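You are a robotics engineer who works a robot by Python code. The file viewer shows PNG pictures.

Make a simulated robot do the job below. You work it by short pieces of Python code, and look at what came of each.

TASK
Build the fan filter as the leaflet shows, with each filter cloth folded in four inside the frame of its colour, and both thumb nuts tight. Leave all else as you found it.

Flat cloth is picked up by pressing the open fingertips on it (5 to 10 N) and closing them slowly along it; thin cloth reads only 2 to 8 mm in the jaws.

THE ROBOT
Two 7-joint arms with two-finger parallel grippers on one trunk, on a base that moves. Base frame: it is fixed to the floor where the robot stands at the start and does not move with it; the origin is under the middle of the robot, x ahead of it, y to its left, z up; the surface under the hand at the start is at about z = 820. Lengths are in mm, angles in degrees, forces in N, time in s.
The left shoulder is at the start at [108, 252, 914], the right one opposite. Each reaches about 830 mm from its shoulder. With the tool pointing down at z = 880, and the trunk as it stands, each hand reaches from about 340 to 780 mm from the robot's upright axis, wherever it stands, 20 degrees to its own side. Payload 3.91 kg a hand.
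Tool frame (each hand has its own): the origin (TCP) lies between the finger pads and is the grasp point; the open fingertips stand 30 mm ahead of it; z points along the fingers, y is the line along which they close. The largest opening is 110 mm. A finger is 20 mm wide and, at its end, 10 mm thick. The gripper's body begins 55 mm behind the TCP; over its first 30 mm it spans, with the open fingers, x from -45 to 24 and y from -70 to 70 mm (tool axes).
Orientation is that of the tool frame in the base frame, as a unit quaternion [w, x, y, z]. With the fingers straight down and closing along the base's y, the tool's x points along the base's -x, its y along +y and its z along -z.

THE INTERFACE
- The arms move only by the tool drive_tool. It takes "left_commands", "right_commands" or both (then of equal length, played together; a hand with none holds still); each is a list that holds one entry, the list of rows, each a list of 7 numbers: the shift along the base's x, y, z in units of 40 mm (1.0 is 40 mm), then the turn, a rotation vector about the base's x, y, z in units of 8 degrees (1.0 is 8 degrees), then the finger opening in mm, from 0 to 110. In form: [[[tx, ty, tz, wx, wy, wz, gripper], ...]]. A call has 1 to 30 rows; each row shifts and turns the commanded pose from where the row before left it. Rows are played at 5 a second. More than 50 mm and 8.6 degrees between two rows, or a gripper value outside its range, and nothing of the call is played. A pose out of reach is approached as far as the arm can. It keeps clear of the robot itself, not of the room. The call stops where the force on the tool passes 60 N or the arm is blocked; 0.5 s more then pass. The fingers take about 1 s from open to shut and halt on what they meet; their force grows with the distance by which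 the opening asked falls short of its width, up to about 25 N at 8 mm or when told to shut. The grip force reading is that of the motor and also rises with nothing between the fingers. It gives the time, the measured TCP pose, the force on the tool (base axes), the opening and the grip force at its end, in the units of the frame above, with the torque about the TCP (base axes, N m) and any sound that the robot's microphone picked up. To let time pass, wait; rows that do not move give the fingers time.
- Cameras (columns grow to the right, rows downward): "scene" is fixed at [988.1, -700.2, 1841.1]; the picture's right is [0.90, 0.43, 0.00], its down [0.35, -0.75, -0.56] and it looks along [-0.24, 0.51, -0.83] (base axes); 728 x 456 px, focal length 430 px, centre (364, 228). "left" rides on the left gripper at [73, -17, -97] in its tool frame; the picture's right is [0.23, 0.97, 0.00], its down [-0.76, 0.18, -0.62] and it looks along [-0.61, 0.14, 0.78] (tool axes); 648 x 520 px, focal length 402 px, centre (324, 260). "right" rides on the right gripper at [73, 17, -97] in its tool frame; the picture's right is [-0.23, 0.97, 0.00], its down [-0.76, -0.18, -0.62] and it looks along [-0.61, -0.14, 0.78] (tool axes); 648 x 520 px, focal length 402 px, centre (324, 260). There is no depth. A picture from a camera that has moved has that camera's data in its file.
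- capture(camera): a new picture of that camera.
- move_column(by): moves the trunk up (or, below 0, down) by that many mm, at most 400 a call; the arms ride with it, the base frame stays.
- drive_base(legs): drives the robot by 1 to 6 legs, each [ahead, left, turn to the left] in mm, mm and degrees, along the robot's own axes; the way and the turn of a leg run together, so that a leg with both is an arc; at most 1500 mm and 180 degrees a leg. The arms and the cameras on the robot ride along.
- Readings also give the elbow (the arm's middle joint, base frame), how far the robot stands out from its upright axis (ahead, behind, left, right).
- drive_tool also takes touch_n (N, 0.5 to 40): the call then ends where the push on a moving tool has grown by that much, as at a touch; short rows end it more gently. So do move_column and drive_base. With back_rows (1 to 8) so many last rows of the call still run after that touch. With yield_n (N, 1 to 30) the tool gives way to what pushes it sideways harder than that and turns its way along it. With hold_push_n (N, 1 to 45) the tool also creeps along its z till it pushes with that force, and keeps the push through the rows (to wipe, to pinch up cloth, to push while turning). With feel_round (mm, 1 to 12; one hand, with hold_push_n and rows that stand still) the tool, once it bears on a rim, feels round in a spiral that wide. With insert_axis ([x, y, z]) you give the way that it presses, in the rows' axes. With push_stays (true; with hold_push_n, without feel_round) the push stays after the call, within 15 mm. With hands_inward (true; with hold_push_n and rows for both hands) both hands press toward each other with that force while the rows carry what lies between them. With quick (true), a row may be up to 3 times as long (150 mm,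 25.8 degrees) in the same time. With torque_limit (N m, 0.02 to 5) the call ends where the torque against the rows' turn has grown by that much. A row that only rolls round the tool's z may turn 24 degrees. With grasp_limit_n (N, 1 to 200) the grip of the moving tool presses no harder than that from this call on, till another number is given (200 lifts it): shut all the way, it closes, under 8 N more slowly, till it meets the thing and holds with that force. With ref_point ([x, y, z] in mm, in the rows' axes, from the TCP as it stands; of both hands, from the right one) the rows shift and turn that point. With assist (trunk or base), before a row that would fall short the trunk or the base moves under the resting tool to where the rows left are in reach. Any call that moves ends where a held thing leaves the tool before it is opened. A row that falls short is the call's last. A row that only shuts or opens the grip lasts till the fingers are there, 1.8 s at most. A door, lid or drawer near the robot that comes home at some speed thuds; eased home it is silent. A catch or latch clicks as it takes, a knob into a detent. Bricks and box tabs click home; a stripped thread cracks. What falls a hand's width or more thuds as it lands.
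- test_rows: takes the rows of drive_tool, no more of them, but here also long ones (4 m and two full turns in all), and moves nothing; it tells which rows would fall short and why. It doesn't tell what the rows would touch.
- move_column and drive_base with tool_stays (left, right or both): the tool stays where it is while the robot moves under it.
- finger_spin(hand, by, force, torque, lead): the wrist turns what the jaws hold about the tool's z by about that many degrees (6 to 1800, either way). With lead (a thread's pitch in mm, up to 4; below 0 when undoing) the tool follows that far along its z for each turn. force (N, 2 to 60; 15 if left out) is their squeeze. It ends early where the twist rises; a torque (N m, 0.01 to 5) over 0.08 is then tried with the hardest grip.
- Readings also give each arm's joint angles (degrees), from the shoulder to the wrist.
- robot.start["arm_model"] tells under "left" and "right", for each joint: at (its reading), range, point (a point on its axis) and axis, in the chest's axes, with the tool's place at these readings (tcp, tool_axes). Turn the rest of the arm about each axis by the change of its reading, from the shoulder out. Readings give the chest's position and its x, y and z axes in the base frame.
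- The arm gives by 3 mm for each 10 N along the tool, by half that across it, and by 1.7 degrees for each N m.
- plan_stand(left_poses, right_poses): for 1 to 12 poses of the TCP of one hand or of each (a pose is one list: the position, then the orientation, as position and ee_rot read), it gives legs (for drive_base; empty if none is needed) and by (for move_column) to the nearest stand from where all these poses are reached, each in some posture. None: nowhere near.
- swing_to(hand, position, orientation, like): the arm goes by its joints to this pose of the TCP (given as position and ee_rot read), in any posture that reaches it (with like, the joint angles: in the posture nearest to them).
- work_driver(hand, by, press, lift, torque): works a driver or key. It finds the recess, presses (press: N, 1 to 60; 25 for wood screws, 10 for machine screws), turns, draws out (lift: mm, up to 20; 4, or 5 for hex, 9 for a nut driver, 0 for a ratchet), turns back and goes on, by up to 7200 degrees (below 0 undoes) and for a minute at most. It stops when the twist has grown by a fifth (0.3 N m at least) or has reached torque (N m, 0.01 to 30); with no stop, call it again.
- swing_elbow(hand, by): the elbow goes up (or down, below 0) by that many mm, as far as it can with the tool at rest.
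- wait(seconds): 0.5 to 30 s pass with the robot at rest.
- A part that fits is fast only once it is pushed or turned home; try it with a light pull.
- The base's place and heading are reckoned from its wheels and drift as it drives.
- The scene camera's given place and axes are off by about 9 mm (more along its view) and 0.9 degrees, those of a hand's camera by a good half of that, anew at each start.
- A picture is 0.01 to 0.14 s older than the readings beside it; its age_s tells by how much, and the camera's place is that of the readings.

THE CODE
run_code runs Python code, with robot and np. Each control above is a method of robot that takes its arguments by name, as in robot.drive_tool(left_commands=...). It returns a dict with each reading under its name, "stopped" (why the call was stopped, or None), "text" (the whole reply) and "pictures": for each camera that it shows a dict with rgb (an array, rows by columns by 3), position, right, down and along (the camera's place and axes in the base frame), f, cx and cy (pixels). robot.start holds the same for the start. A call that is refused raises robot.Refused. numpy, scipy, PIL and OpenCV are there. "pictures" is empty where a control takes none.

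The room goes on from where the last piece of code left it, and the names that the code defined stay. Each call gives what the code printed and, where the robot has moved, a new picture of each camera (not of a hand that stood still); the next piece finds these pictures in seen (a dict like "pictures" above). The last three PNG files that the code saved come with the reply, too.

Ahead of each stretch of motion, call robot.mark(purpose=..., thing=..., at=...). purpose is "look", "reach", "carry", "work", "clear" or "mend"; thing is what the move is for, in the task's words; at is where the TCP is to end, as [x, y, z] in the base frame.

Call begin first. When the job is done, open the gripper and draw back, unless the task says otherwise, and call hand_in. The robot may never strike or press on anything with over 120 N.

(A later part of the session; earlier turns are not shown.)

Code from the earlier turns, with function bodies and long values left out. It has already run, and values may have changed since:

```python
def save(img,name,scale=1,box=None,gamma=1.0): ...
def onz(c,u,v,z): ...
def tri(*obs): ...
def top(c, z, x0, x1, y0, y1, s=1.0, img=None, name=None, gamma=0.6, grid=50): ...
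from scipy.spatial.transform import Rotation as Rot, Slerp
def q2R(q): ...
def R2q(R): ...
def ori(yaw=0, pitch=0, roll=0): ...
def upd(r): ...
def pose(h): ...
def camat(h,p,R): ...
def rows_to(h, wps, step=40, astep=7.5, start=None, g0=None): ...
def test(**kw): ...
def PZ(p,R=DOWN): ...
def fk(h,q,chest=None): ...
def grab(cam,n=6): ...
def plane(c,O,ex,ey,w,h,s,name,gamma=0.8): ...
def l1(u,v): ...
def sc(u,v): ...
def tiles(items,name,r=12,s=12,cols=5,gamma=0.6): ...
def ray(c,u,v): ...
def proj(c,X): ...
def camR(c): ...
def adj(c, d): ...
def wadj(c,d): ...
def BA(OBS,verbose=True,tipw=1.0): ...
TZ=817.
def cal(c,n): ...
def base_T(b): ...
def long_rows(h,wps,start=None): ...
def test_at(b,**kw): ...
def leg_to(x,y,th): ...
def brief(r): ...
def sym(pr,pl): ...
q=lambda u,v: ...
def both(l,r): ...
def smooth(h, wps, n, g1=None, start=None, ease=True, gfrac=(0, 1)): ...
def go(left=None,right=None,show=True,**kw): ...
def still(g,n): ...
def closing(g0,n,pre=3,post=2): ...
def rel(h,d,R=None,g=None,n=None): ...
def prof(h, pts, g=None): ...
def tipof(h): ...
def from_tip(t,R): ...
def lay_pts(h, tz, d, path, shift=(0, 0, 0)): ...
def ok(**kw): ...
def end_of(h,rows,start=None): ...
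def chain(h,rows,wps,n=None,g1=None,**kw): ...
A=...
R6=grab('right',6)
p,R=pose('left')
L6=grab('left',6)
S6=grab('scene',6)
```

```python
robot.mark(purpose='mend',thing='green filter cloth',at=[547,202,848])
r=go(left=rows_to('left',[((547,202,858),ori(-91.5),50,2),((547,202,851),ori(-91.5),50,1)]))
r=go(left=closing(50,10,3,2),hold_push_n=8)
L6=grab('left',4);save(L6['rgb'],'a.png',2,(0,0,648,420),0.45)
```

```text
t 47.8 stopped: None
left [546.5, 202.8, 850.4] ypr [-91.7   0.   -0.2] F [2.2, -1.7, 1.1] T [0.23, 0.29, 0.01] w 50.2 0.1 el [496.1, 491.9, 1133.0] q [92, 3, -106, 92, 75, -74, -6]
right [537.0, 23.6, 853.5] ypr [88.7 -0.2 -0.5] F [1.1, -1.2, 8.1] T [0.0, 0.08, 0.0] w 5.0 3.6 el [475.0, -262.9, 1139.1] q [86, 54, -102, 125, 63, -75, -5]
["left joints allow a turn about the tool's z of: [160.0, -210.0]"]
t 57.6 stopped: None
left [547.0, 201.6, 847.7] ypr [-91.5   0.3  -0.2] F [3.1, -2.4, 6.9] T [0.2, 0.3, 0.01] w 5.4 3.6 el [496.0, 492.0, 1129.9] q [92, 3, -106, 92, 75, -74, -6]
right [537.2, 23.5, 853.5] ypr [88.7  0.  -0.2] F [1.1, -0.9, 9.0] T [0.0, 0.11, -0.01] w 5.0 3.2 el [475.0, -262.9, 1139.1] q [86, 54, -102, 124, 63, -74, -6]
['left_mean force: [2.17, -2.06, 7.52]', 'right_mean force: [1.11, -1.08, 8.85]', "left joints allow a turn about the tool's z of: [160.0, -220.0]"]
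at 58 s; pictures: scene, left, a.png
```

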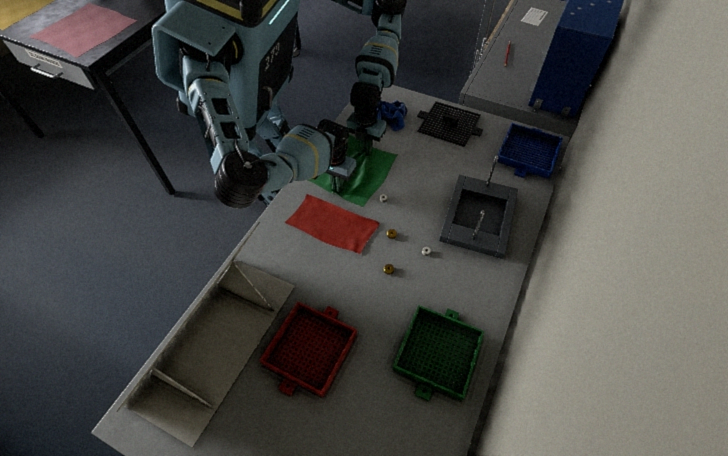

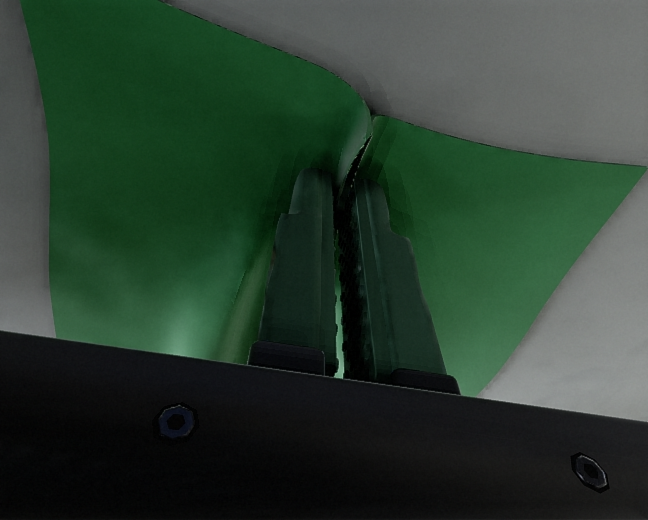

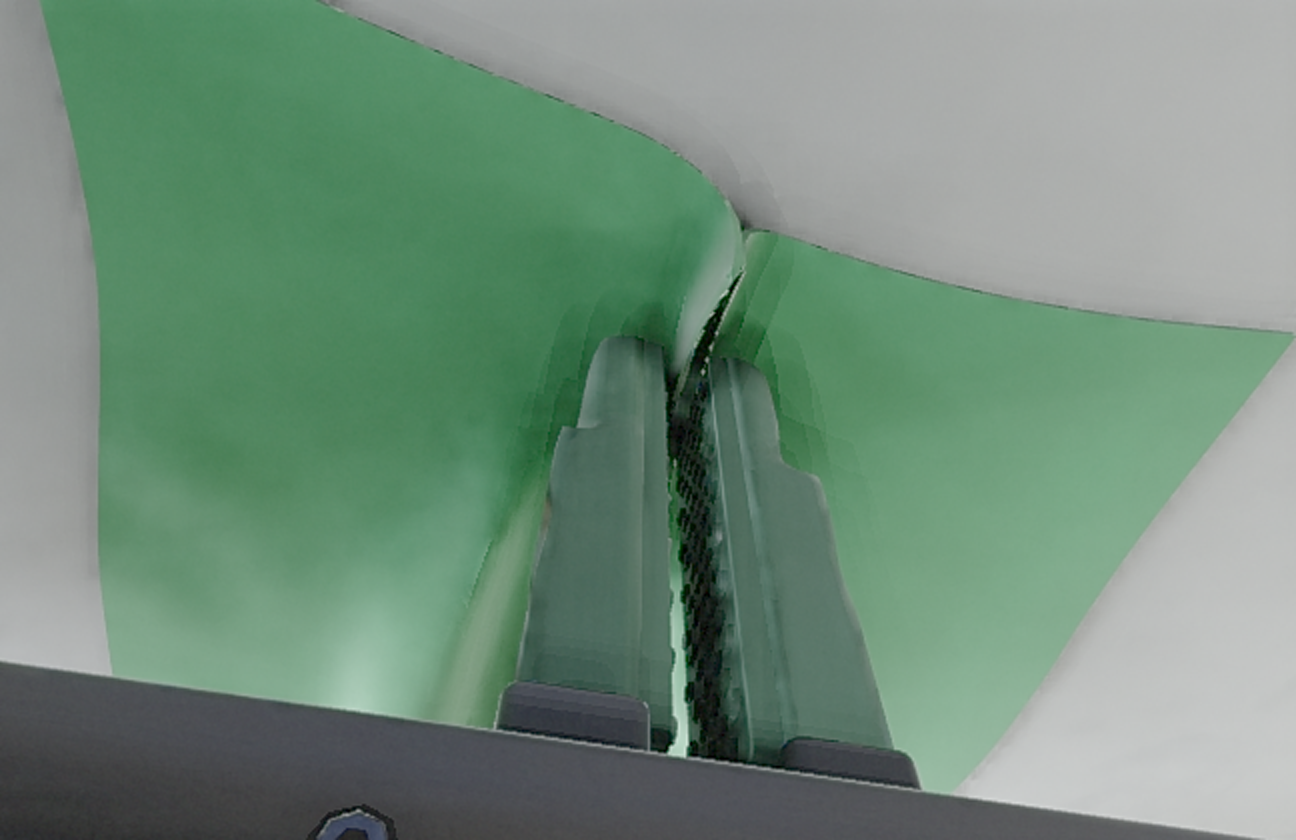

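```python
robot.mark(purpose='work',thing='green filter cloth',at=[812,108,985])
zs=[4,14,32,56,82,104]
A={}
for h,dy,dz in(('left',1,-4),('right',-1,0)):
    p,R=pose(h);rows=prof(h,[(p+[0,dy*min(z/30,1),z+dz*z/104],R) for z in zs],0)
    tgt=np.array([812-(0 if h=='left' else -1),p[1]+85+dy,p[2]+134+dz])
    A[h]=chain(h,rows,[(p+[0,dy,150+dz],R),(p+[80,70+dy,145+dz],R),(tgt,ori(-90 if h=='left' else 90))],14,0)
if ok(**A):
    r=go(**A)
    S3=grab('scene',4);save(S3['rgb'],'a.png',5,(320,90,520,260),0.6)
```

```text
left hand would fall short: row 19, 20 (row 19: the arm is stretched; short by 12.0 mm and 0.0 degrees; the last pose is in reach with the trunk moved by -50.0 mm; with assist the robot looks for a place from which the rows are in reach)
at 58 s; pictures: scene
```

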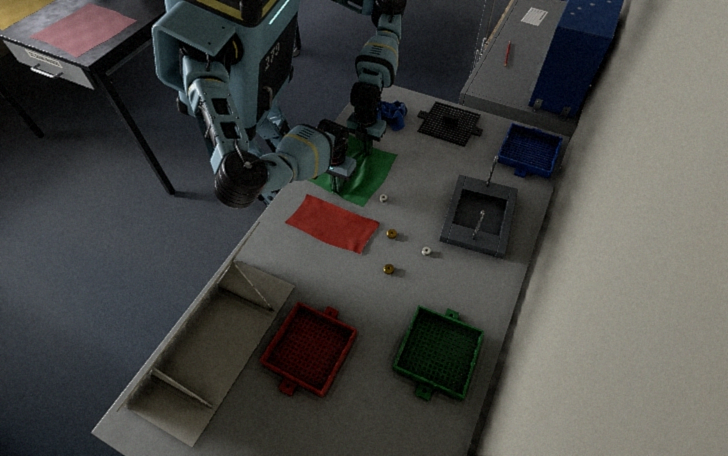

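```python
RY=lambda a:Rot.from_euler('y',a,degrees=True)
RX=lambda a:Rot.from_euler('x',a,degrees=True)
RZ=lambda a:Rot.from_euler('z',a,degrees=True)
A={}
for h,dy,dz in(('left',1,-4),('right',-1,0)):
    p,R=pose(h);rows=prof(h,[(p+[0,dy*min(z/30,1),z+dz*z/104],R) for z in zs],0)
    tgt=np.array([808,p[1]+85+dy,p[2]+134+dz])
    A[h]=chain(h,rows,[(p+[0,dy,150+dz],R),(p+[80,70+dy,145+dz],R),(tgt,RY(-10)*ori(-90 if h=='left' else 90))],14,0)
if ok(**A):
    r=go(**A)
    S3=grab('scene',4);save(S3['rgb'],'a.png',5,(320,90,520,260),0.6)
```

```text
t 62.0 stopped: None
left [808.2, 288.0, 974.2] ypr [-89.9  -0.1  10.3] F [1.8, -1.7, 1.1] T [0.18, 0.3, 0.03] w 2.9 25.3 el [508.0, 441.0, 1191.1] q [101, -6, -93, 37, 82, -76, -53]
right [808.1, 107.4, 984.6] ypr [89.8  0.  -9.7] F [0.5, -0.5, -0.4] T [0.14, 0.09, -0.01] w 2.2 25.1 el [564.9, -115.9, 1195.0] q [101, 26, -91, 70, 79, -80, -36]
["left joints allow a turn about the tool's z of: [110.0, -220.0]", "right joints allow a turn about the tool's z of: [210.0, -130.0]"]
at 63 s; pictures: scene, right, left, a.png
```

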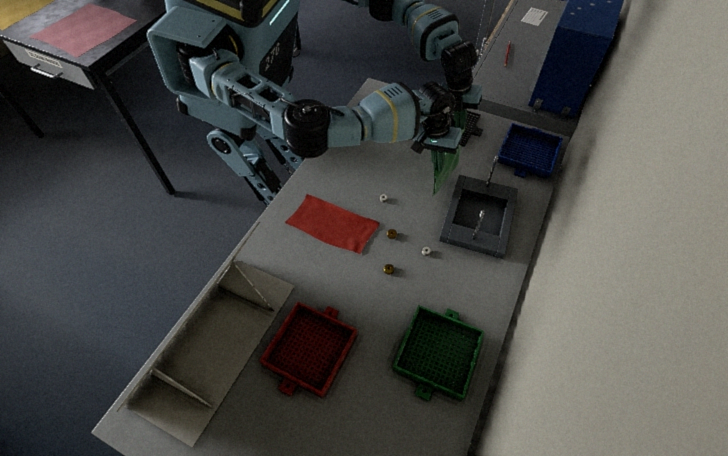

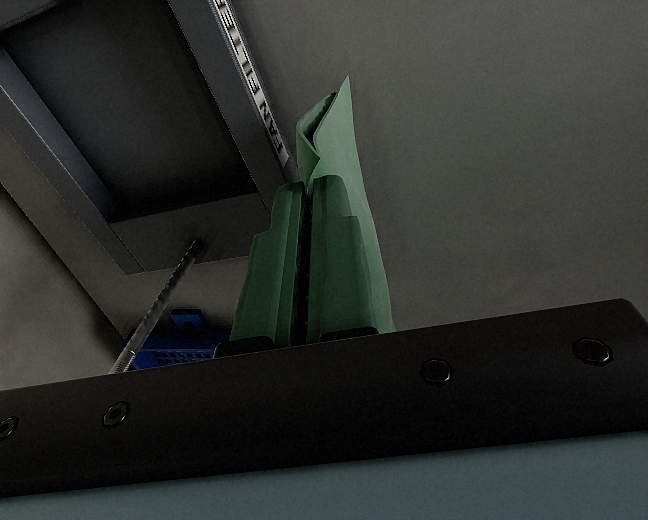

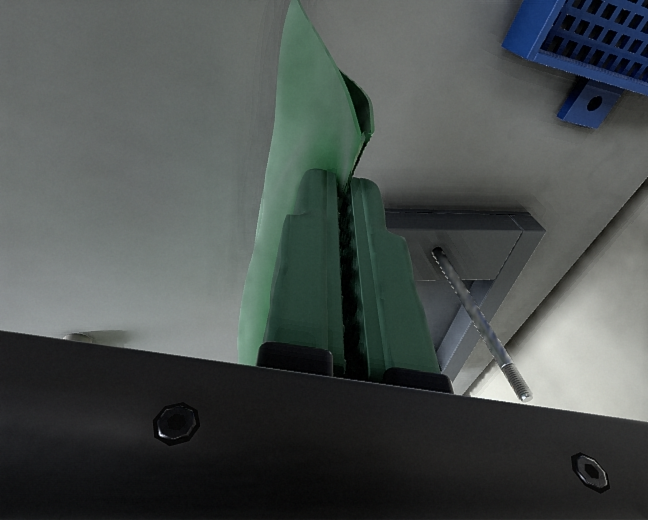

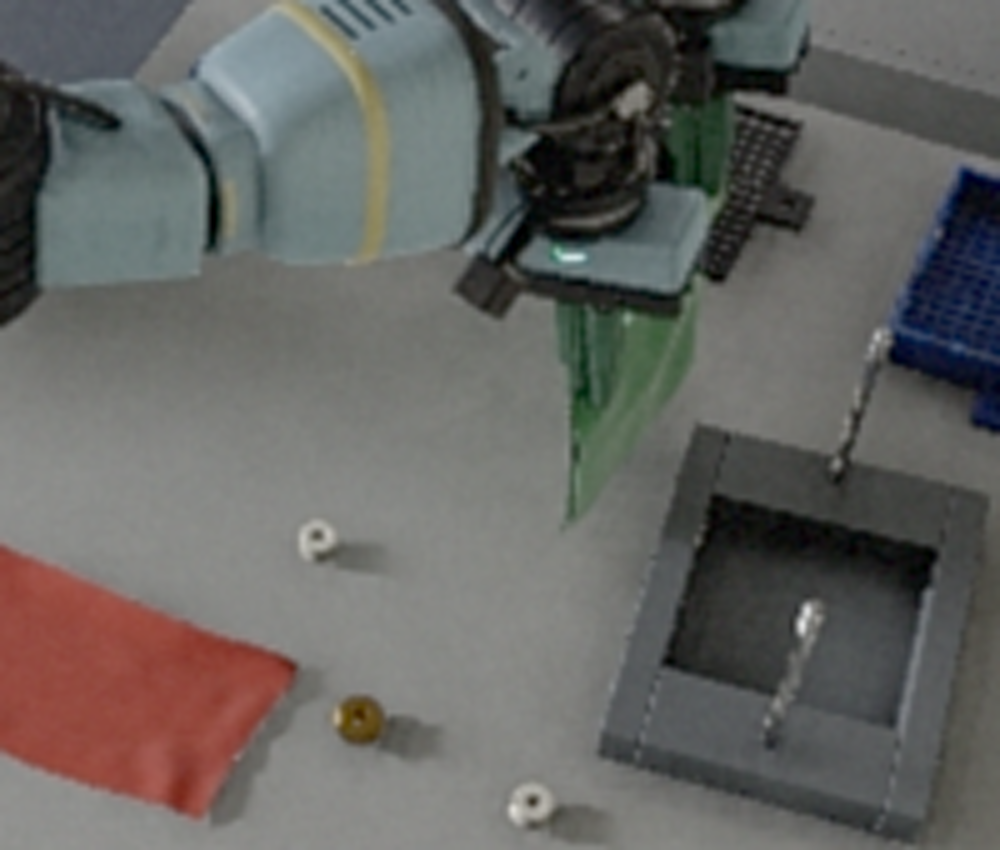

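```python
TZH={'left':817.,'right':822.5}
path=[(0,122,0,0,0),(2,112,0,0,0),(9,101,1,0,0),(22,89,3,0,0),(37,76,5,0,0),(53,62,8,0,0),(69,48,11,0,0),(86,35,14,0,0),(101,24,17,0,0),(113,17,19,0,0),(119,14,20,0,0)]
A={h:prof(h,lay_pts(h,TZH[h],(-1,0),[(s,hh-(3 if h=='left' and hh>30 else 0),*x) for s,hh,*x in path])) for h in('left','right')}
robot.mark(purpose='work',thing='green filter cloth',at=[680,107,862])
if ok(**A):
    r=go(**A)
    S3=grab('scene',4);save(S3['rgb'],'a.png',5,(320,90,520,260),0.6)
```

```text
t 65.4 stopped: None
left [679.4, 288.1, 856.4] ypr [-89.7  -0.2  29.9] F [1.3, -1.3, 0.5] T [0.11, 0.24, 0.07] w 2.9 24.9 el [487.0, 551.9, 1144.1] q [94, 14, -110, 92, 44, -64, 0]
right [679.0, 107.5, 861.9] ypr [ 89.8   0.3 -29.7] F [0.4, -0.2, -0.6] T [0.06, 0.06, 0.03] w 2.3 25.0 el [528.1, -180.1, 1125.8] q [88, 37, -102, 109, 36, -72, 4]
["left joints allow a turn about the tool's z of: [200.0, -240.0]", "right joints allow a turn about the tool's z of: [240.0, -210.0]"]
at 66 s; pictures: scene, right, left, a.png
```

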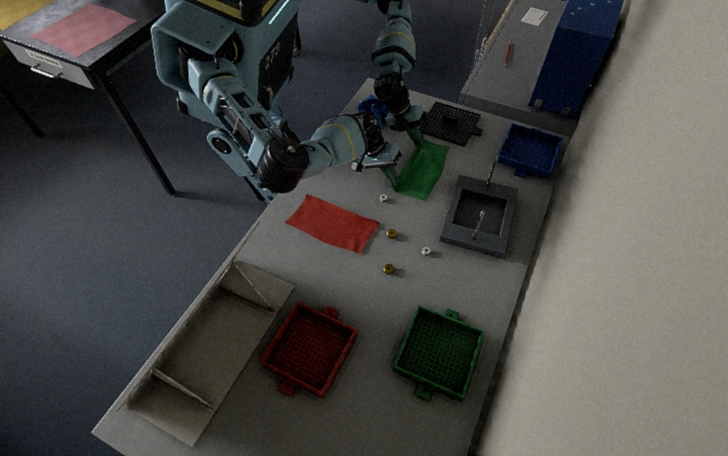

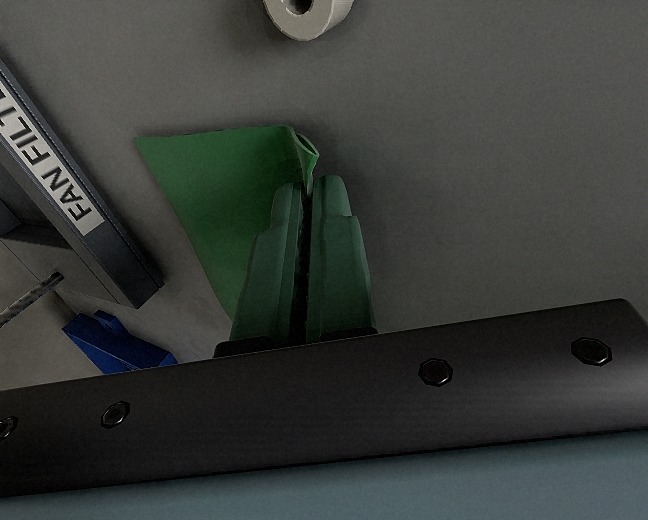

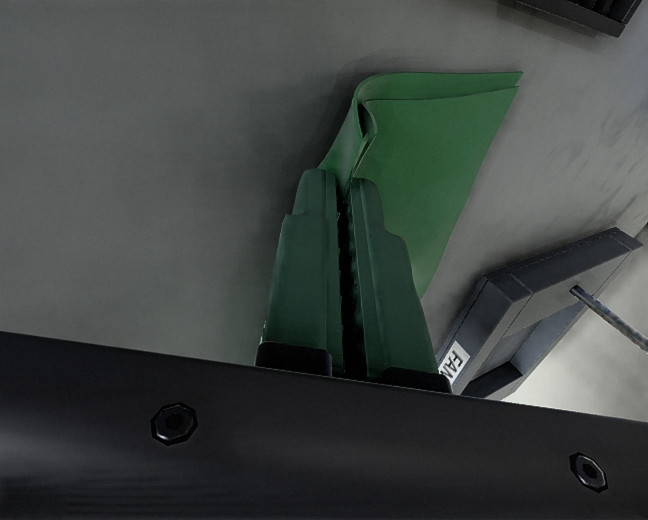

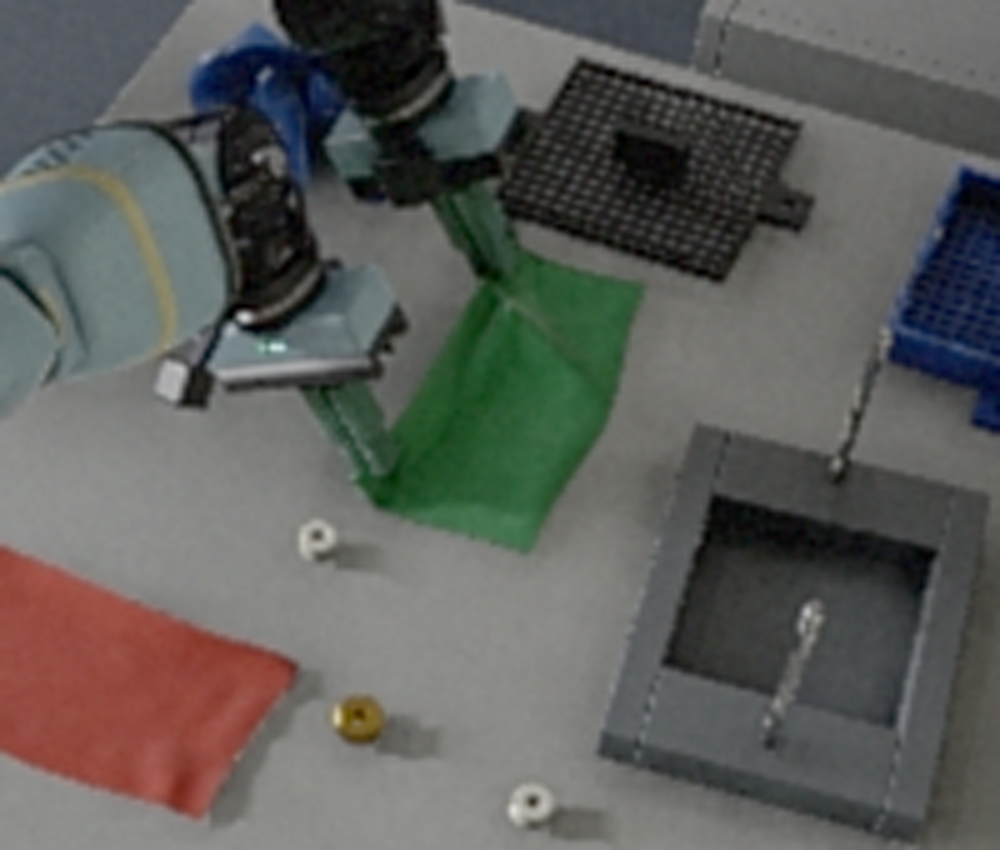

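```python
A={}
for h,k in(('left',1.25),('right',1.)):
    A[h]=prof(h,lay_pts(h,TZH[h],(-1,0),[(0,14,0,0,9),(1,15,-2,0,16),(6*k,16,-5,0,18),(16*k,20,-9,0,18),(26*k,31,-14,0,20),(33*k,55,-20,0,24)]))
A['left']=chain('left',A['left'],[((620,330,990),ori(-95)),((480,470,990),ori(-105)),((445,510,950),ori(-110))],14,44)
A['right']=chain('right',A['right'],[((620,130,960),ori(110)),((545,250,960),ori(160)),((535,305,925),ori(172))],14,44)
if ok(**A):
    robot.mark(purpose='clear',thing='green filter cloth',at=[640,107,905])
    r=go(**A)
    L7=grab('left',4);R7=grab('right',4);S7=grab('scene',4)
    top(cal(L7,'left'),TZ+2,380,680,250,560,3,None,'a.png',0.6,grid=20);
    top(cal(R7,'right'),TZ+6,380,680,250,560,3,None,'b.png',0.6,grid=20);
    save(S7['rgb'],'c.png',5,(320,70,520,260),0.6)
```

```text
t 70.3 stopped: None
left [444.6, 510.5, 950.8] ypr [-110.2    0.     0.4] F [2.2, -2.2, 1.5] T [0.31, 0.29, 0.0] w 43.2 0.0 el [295.1, 772.1, 1212.9] q [107, 67, -109, 138, 76, -78, -44]
right [535.1, 304.7, 925.2] ypr [ 1.72e+02 -1.00e-01  3.00e-01] F [1.5, -1.4, -0.8] T [0.19, 0.22, -0.02] w 43.4 0.1 el [567.1, 3.0, 1164.9] q [97, 5, -99, 98, 80, -82, -70]
["left joints allow a turn about the tool's z of: [130.0, -210.0]", "right joints allow a turn about the tool's z of: [260.0, -100.0]"]
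at 70 s; pictures: scene, right, left, a.png, b.png, c.png
```

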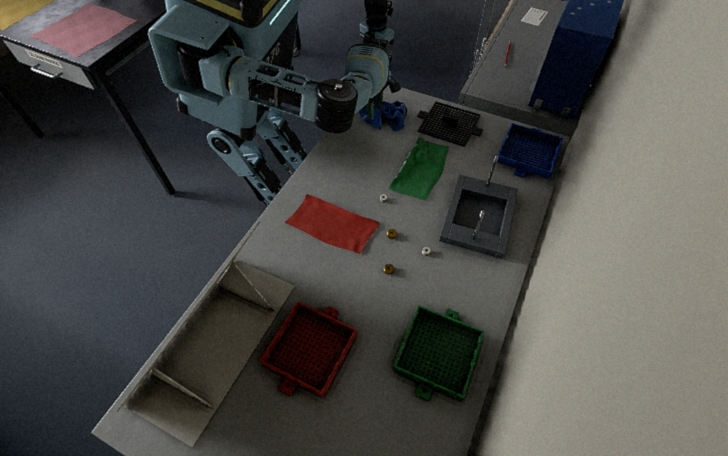

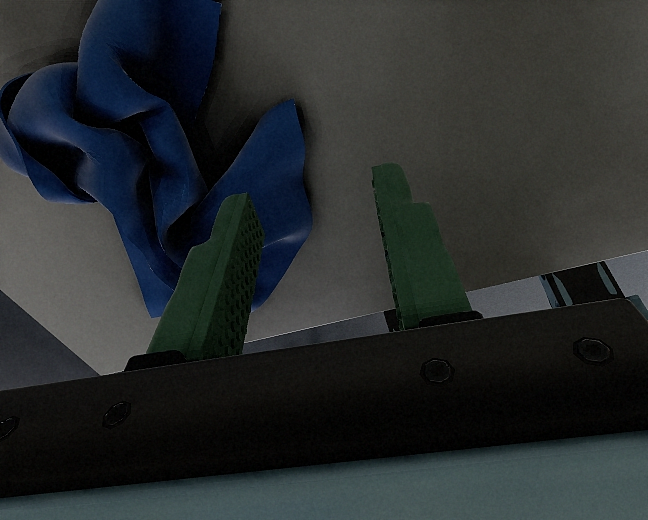

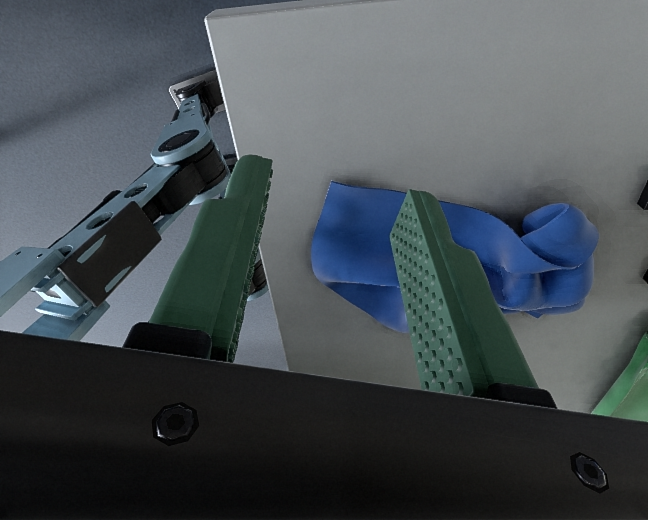

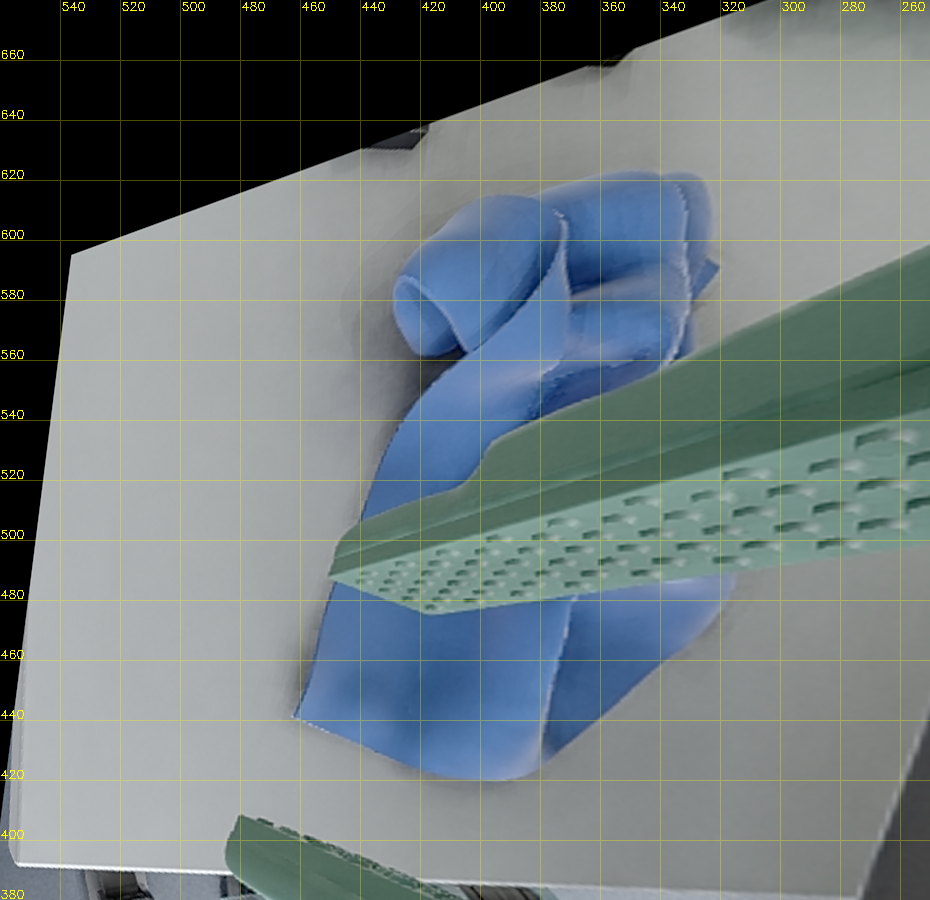

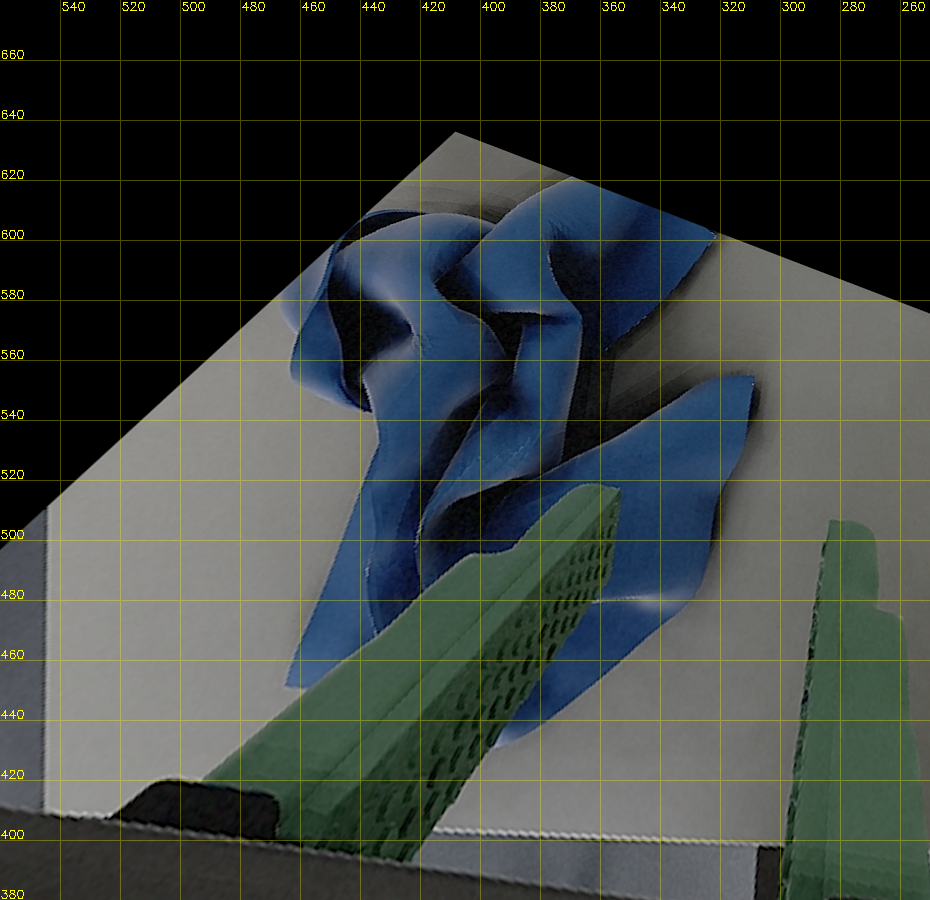

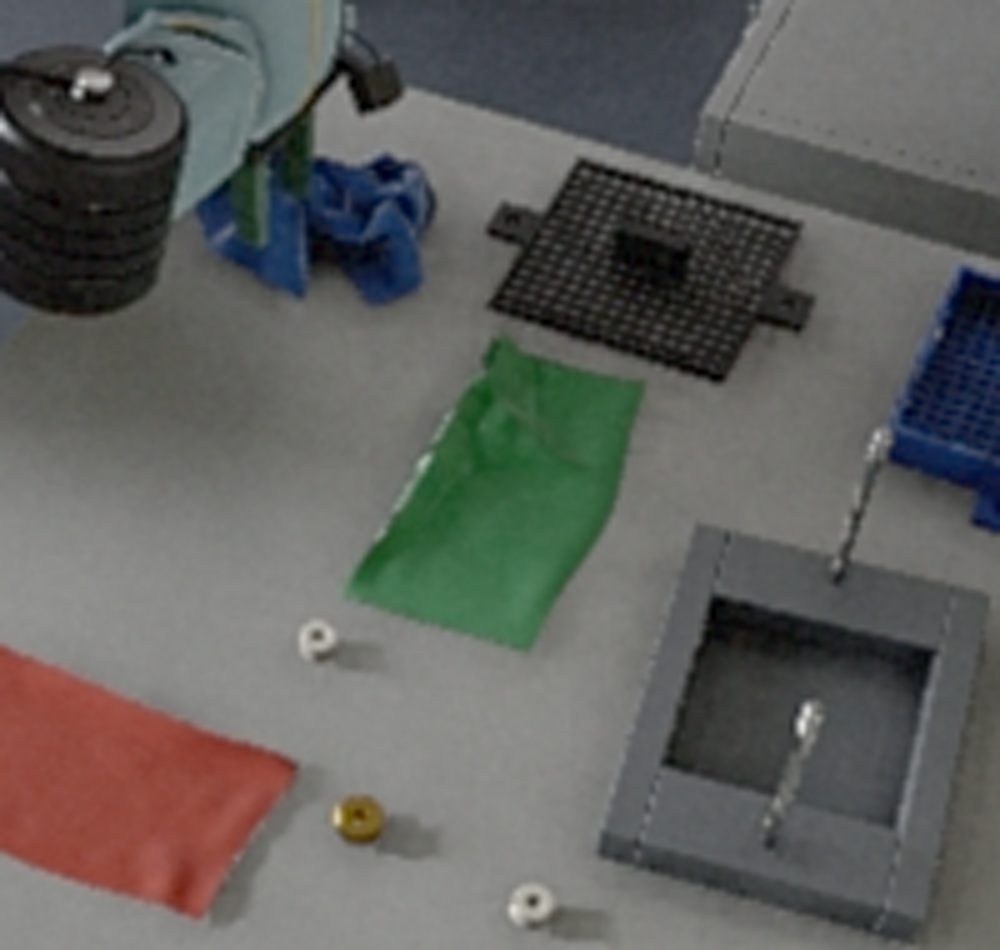

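```python
robot.mark(purpose='reach',thing='blue filter cloth',at=[530,339,853])
A=smooth('right',[((530,339,900),ori(184)),((530,339,859),ori(184))],5,44)
if ok(right=A):
    r=go(right=A)
    if r['stopped'] is None and r['right_ft_force'][2]<8:
        robot.mark(purpose='work',thing='blue filter cloth',at=[530,339,850])
        r=go(right=closing(44,9,3,2),hold_push_n=8)
        L8=grab('left',4);R8=grab('right',4)
        save(R8['rgb'],'a.png',2,(0,0,648,420),0.45)
        save(L8['rgb'],'b.png',2,(0,0,648,420),0.55)
```

```text
t 71.8 stopped: None
left [444.8, 510.3, 950.8] ypr [-110.1   -0.2    0.4] F [2.2, -1.8, 1.3] T [0.27, 0.3, 0.0] w 43.2 0.1 el [295.0, 771.1, 1213.0] q [107, 66, -109, 138, 76, -77, -44]
right [530.3, 338.9, 859.5] ypr [-175.8    0.2   -0.4] F [1.2, -1.1, -0.1] T [0.15, 0.17, -0.02] w 43.4 0.0 el [551.9, 39.9, 1131.1] q [92, -2, -104, 87, 76, -76, -85]
["right joints allow a turn about the tool's z of: [290.0, -90.0]"]
t 74.9 stopped: None
left [444.6, 510.2, 950.8] ypr [-110.1   -0.2    0.4] F [2.1, -1.9, 1.6] T [0.27, 0.29, 0.0] w 43.2 0.0 el [294.9, 772.2, 1213.3] q [107, 66, -109, 138, 76, -77, -44]
right [529.6, 339.8, 854.6] ypr [-175.8   -0.3   -0.7] F [1.6, -0.6, 8.8] T [0.28, 0.18, -0.05] w 7.7 18.2 el [549.9, 41.0, 1128.0] q [91, -2, -104, 86, 75, -75, -84]
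['left_mean force: [2.29, -1.92, 1.52]', 'right_mean force: [0.88, -0.73, 7.04]', "right joints allow a turn about the tool's z of: [290.0, -90.0]"]
at 75 s; pictures: scene, right, a.png, b.png
```

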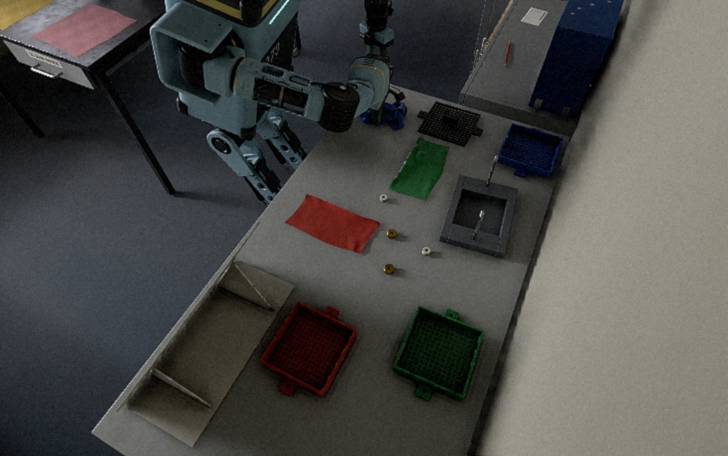

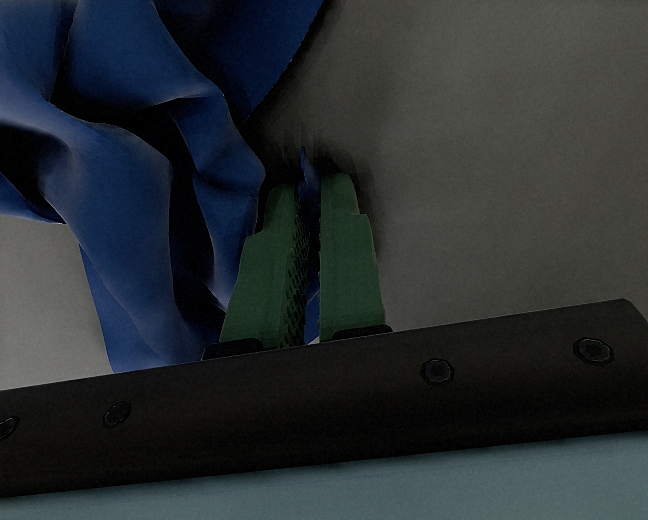

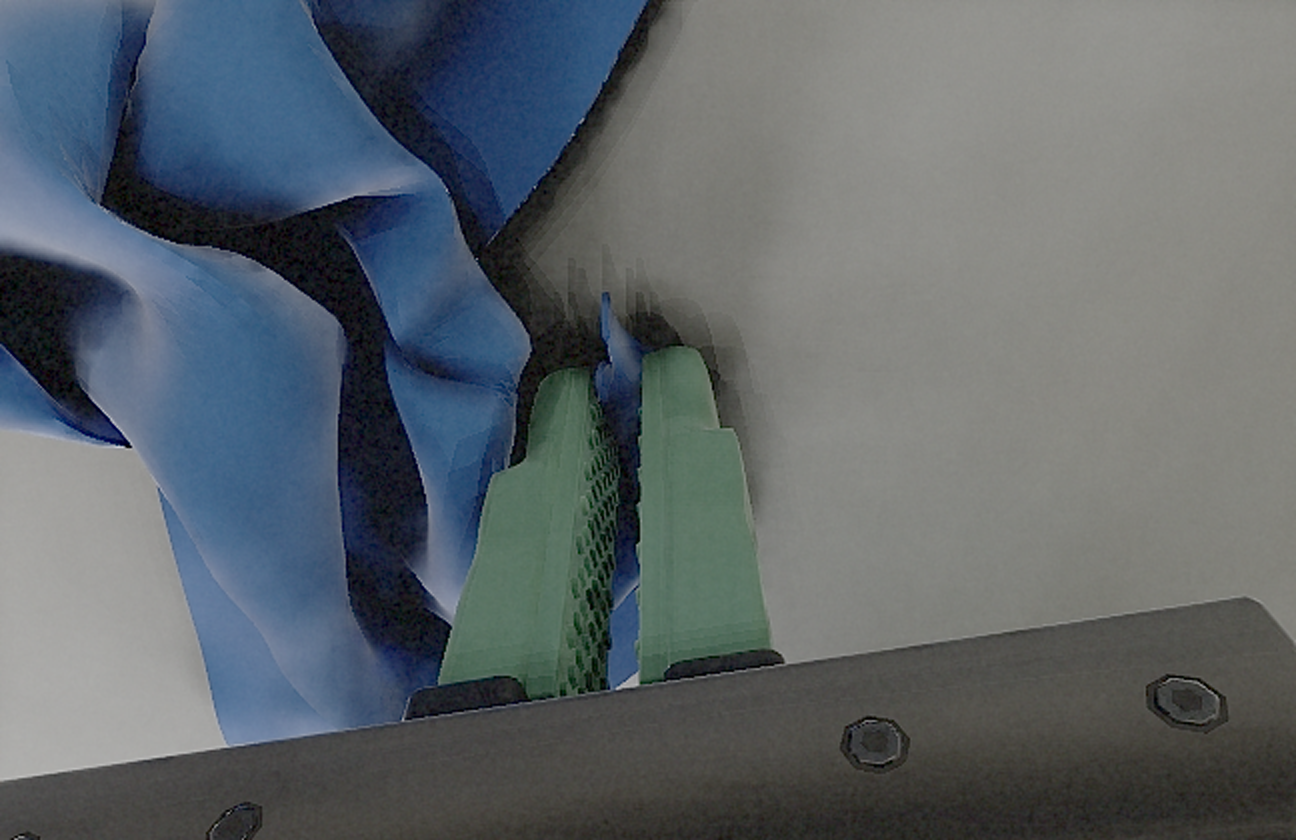

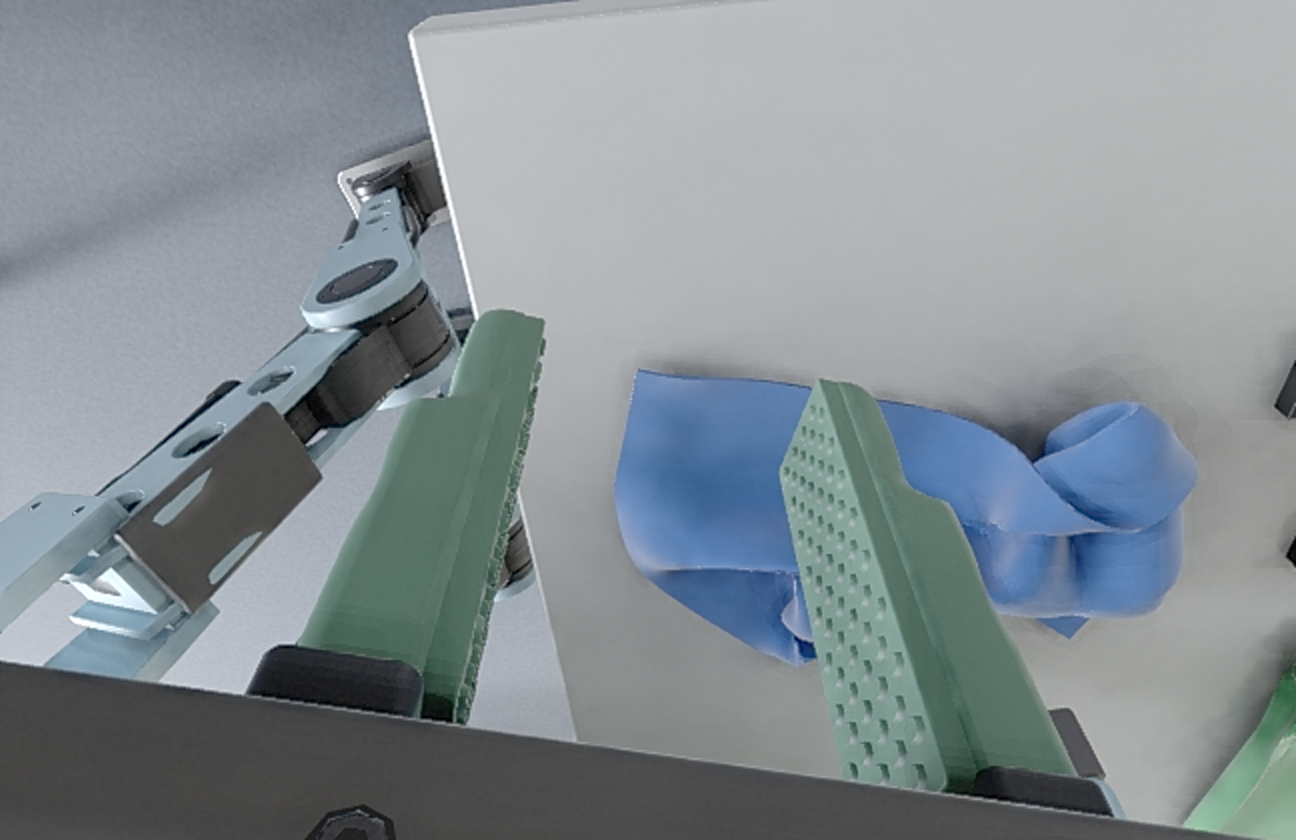

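```python
robot.mark(purpose='reach',thing='blue filter cloth',at=[452,445,890])
p,R=pose('right')
A={'right':smooth('right',[(p+[0,0,30],R),((520,300,885),ori(150)),((500,268,882),ori(118))],12,0),
   'left':smooth('left',[((447,490,935),ori(-110)),((452,447,920),ori(-110)),((452,445,892),ori(-110))],12,44)}
if ok(**A):
    r=go(**A)
    L8=grab('left',4);R8=grab('right',4)
    save(R8['rgb'],'a.png',2,(0,0,648,420),0.45)
    top(cal(L8,'left'),TZ+2,380,680,250,560,3,None,'b.png',0.6,grid=20);
```

```text
t 77.7 stopped: None
left [452.6, 444.5, 891.8] ypr [-1.1e+02  1.0e-01 -3.0e-01] F [2.3, -1.9, 1.2] T [0.27, 0.31, 0.02] w 43.2 0.0 el [373.1, 726.1, 1179.0] q [99, 50, -112, 133, 67, -74, -31]
right [499.6, 266.8, 878.7] ypr [1.177e+02 1.000e-01 2.000e-01] F [1.0, -1.2, -0.5] T [0.18, 0.16, -0.02] w 3.2 6.8 el [557.1, -33.0, 1113.9] q [88, 11, -99, 107, 70, -83, -12]
["left joints allow a turn about the tool's z of: [150.0, -210.0]", "right joints allow a turn about the tool's z of: [200.0, -160.0]"]
at 78 s; pictures: scene, right, left, a.png, b.png
```

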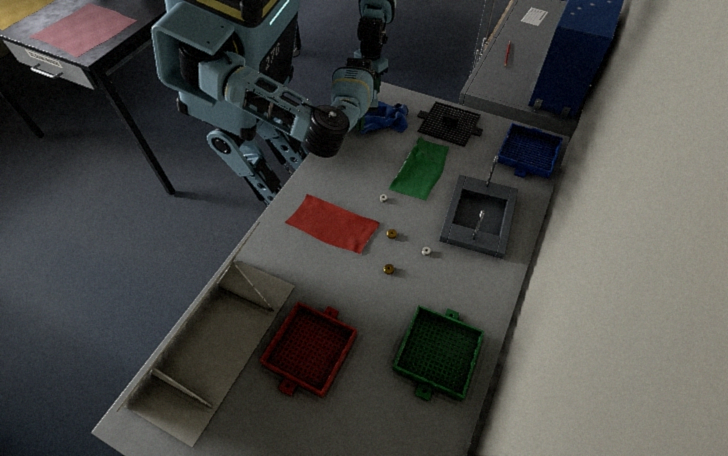

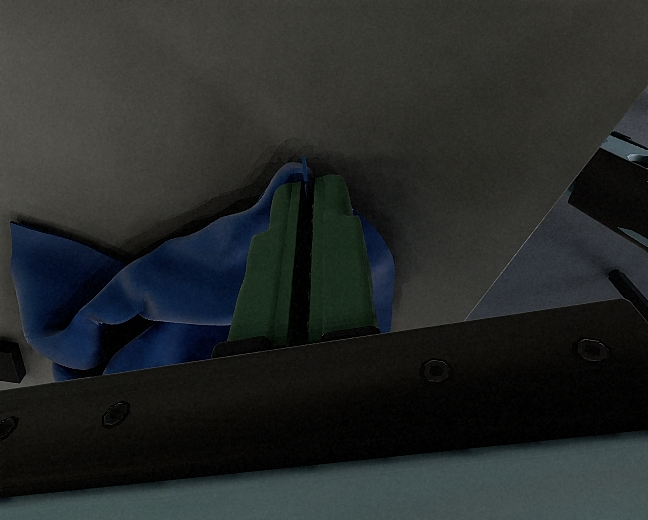

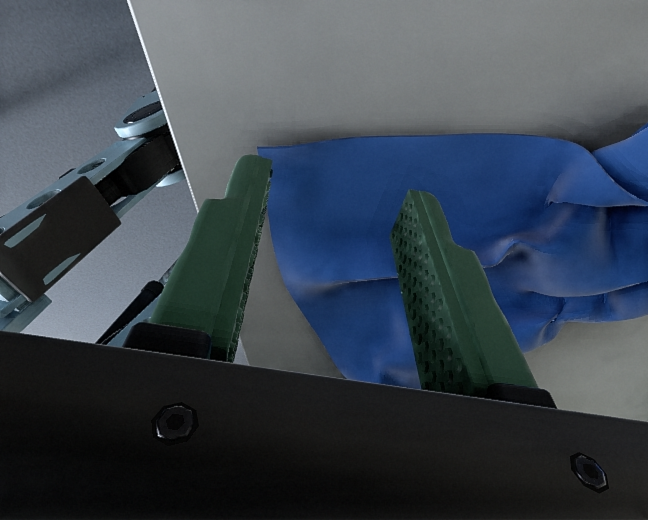

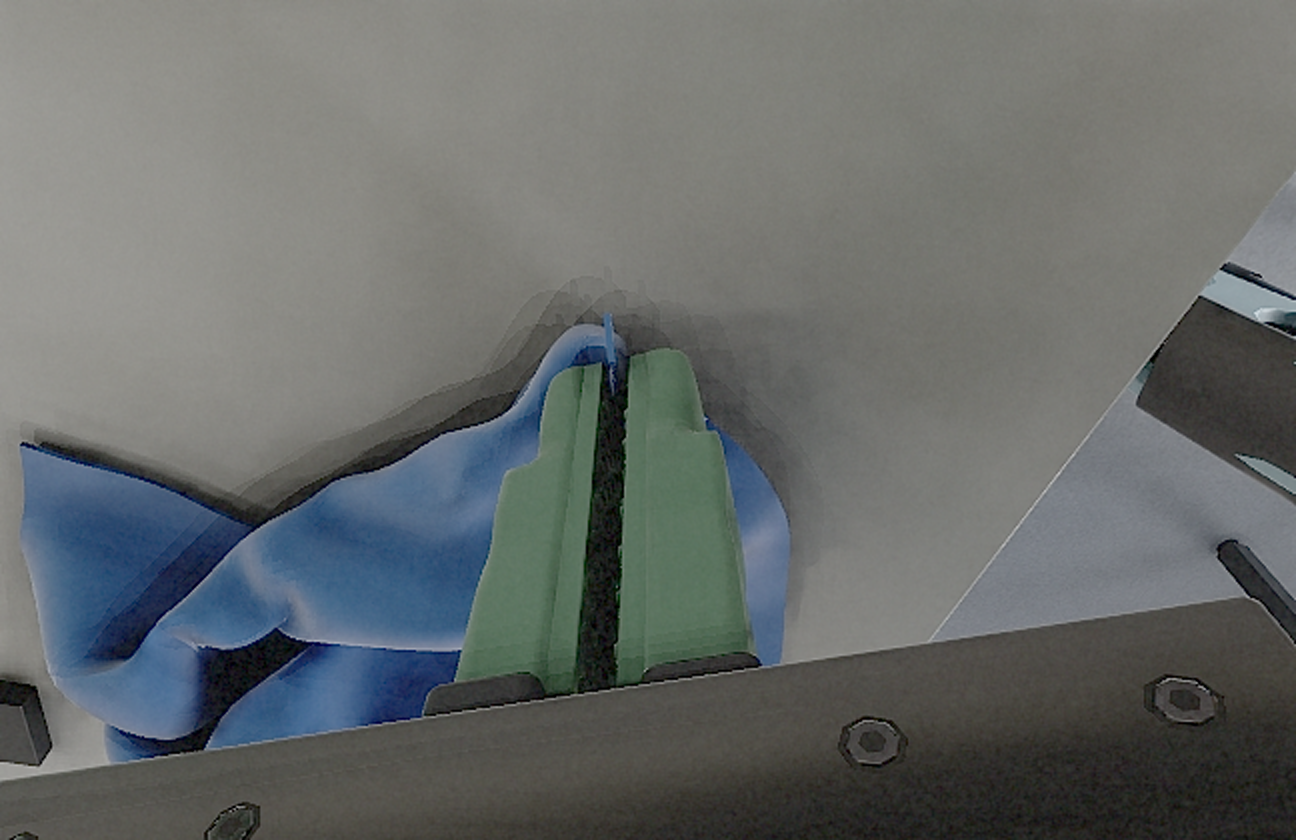

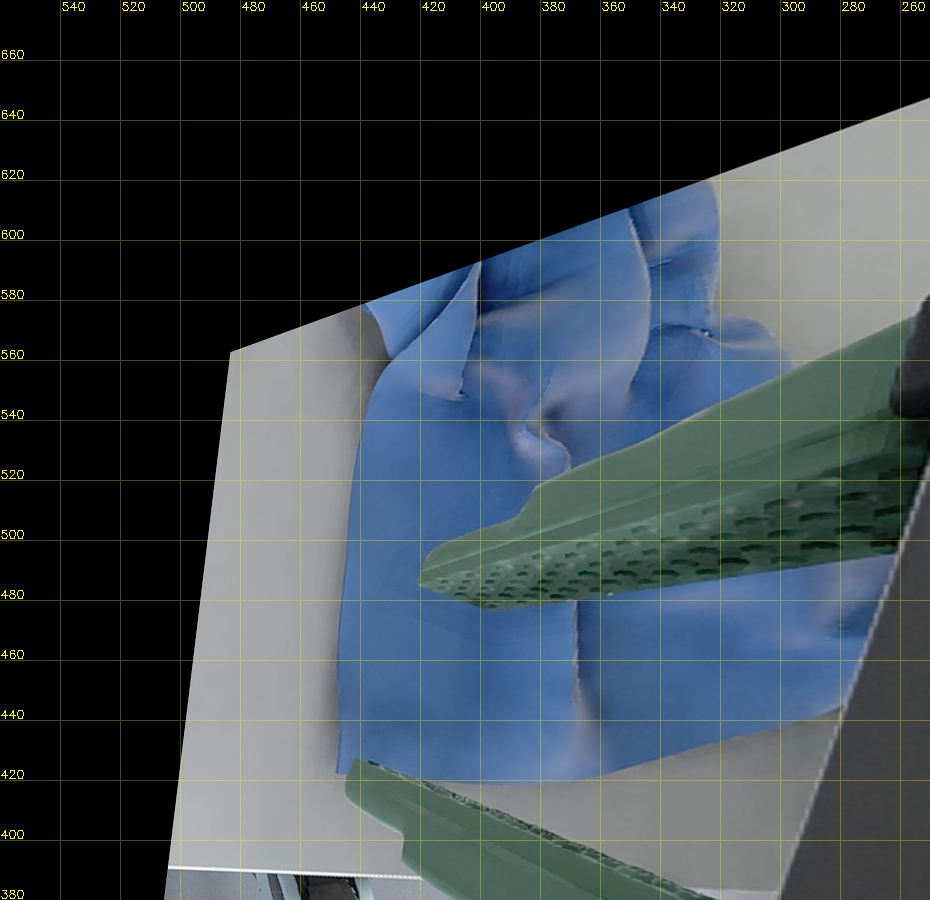

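```python
robot.mark(purpose='reach',thing='blue filter cloth',at=[446,431,850])
A=smooth('left',[((446,431,875),ori(-93)),((446,431,853),ori(-92))],4,44)
if ok(left=A):
    r=go(left=A)
    if r['stopped'] is None and r['left_ft_force'][2]<9:
        robot.mark(purpose='work',thing='blue filter cloth',at=[446,431,848])
        r=go(left=closing(44,9,3,2),hold_push_n=8)
        L8=grab('left',4)
        save(L8['rgb'],'b.png',2,(0,0,648,420),0.55)
```

```text
t 79.1 stopped: None
left [445.6, 431.7, 852.5] ypr [-91.9  -0.2  -0. ] F [2.0, -1.9, 1.3] T [0.27, 0.28, 0.02] w 43.2 0.0 el [379.1, 713.9, 1146.0] q [91, 48, -111, 130, 60, -73, -10]
right [499.7, 267.1, 878.7] ypr [1.18e+02 1.00e-01 2.00e-01] F [0.7, -1.0, -0.4] T [0.14, 0.12, -0.03] w 3.2 7.4 el [557.1, -33.0, 1113.9] q [88, 11, -99, 107, 70, -83, -12]
["left joints allow a turn about the tool's z of: [180.0, -220.0]"]
t 84.3 stopped: None
left [445.8, 431.5, 849.7] ypr [-91.9   0.3   0.3] F [1.8, -2.6, 6.7] T [0.25, 0.26, 0.02] w 2.3 25.7 el [377.1, 715.0, 1144.2] q [90, 48, -111, 130, 59, -73, -10]
right [499.6, 266.8, 878.5] ypr [1.18e+02 1.00e-01 2.00e-01] F [0.7, -1.4, -0.5] T [0.2, 0.12, -0.02] w 3.2 6.9 el [557.1, -33.0, 1113.9] q [88, 11, -99, 107, 70, -83, -12]
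['left_mean force: [1.66, -1.59, 7.06]', 'right_mean force: [0.92, -1.05, -0.54]', "left joints allow a turn about the tool's z of: [180.0, -220.0]"]
at 84 s; pictures: scene, left, b.png
```

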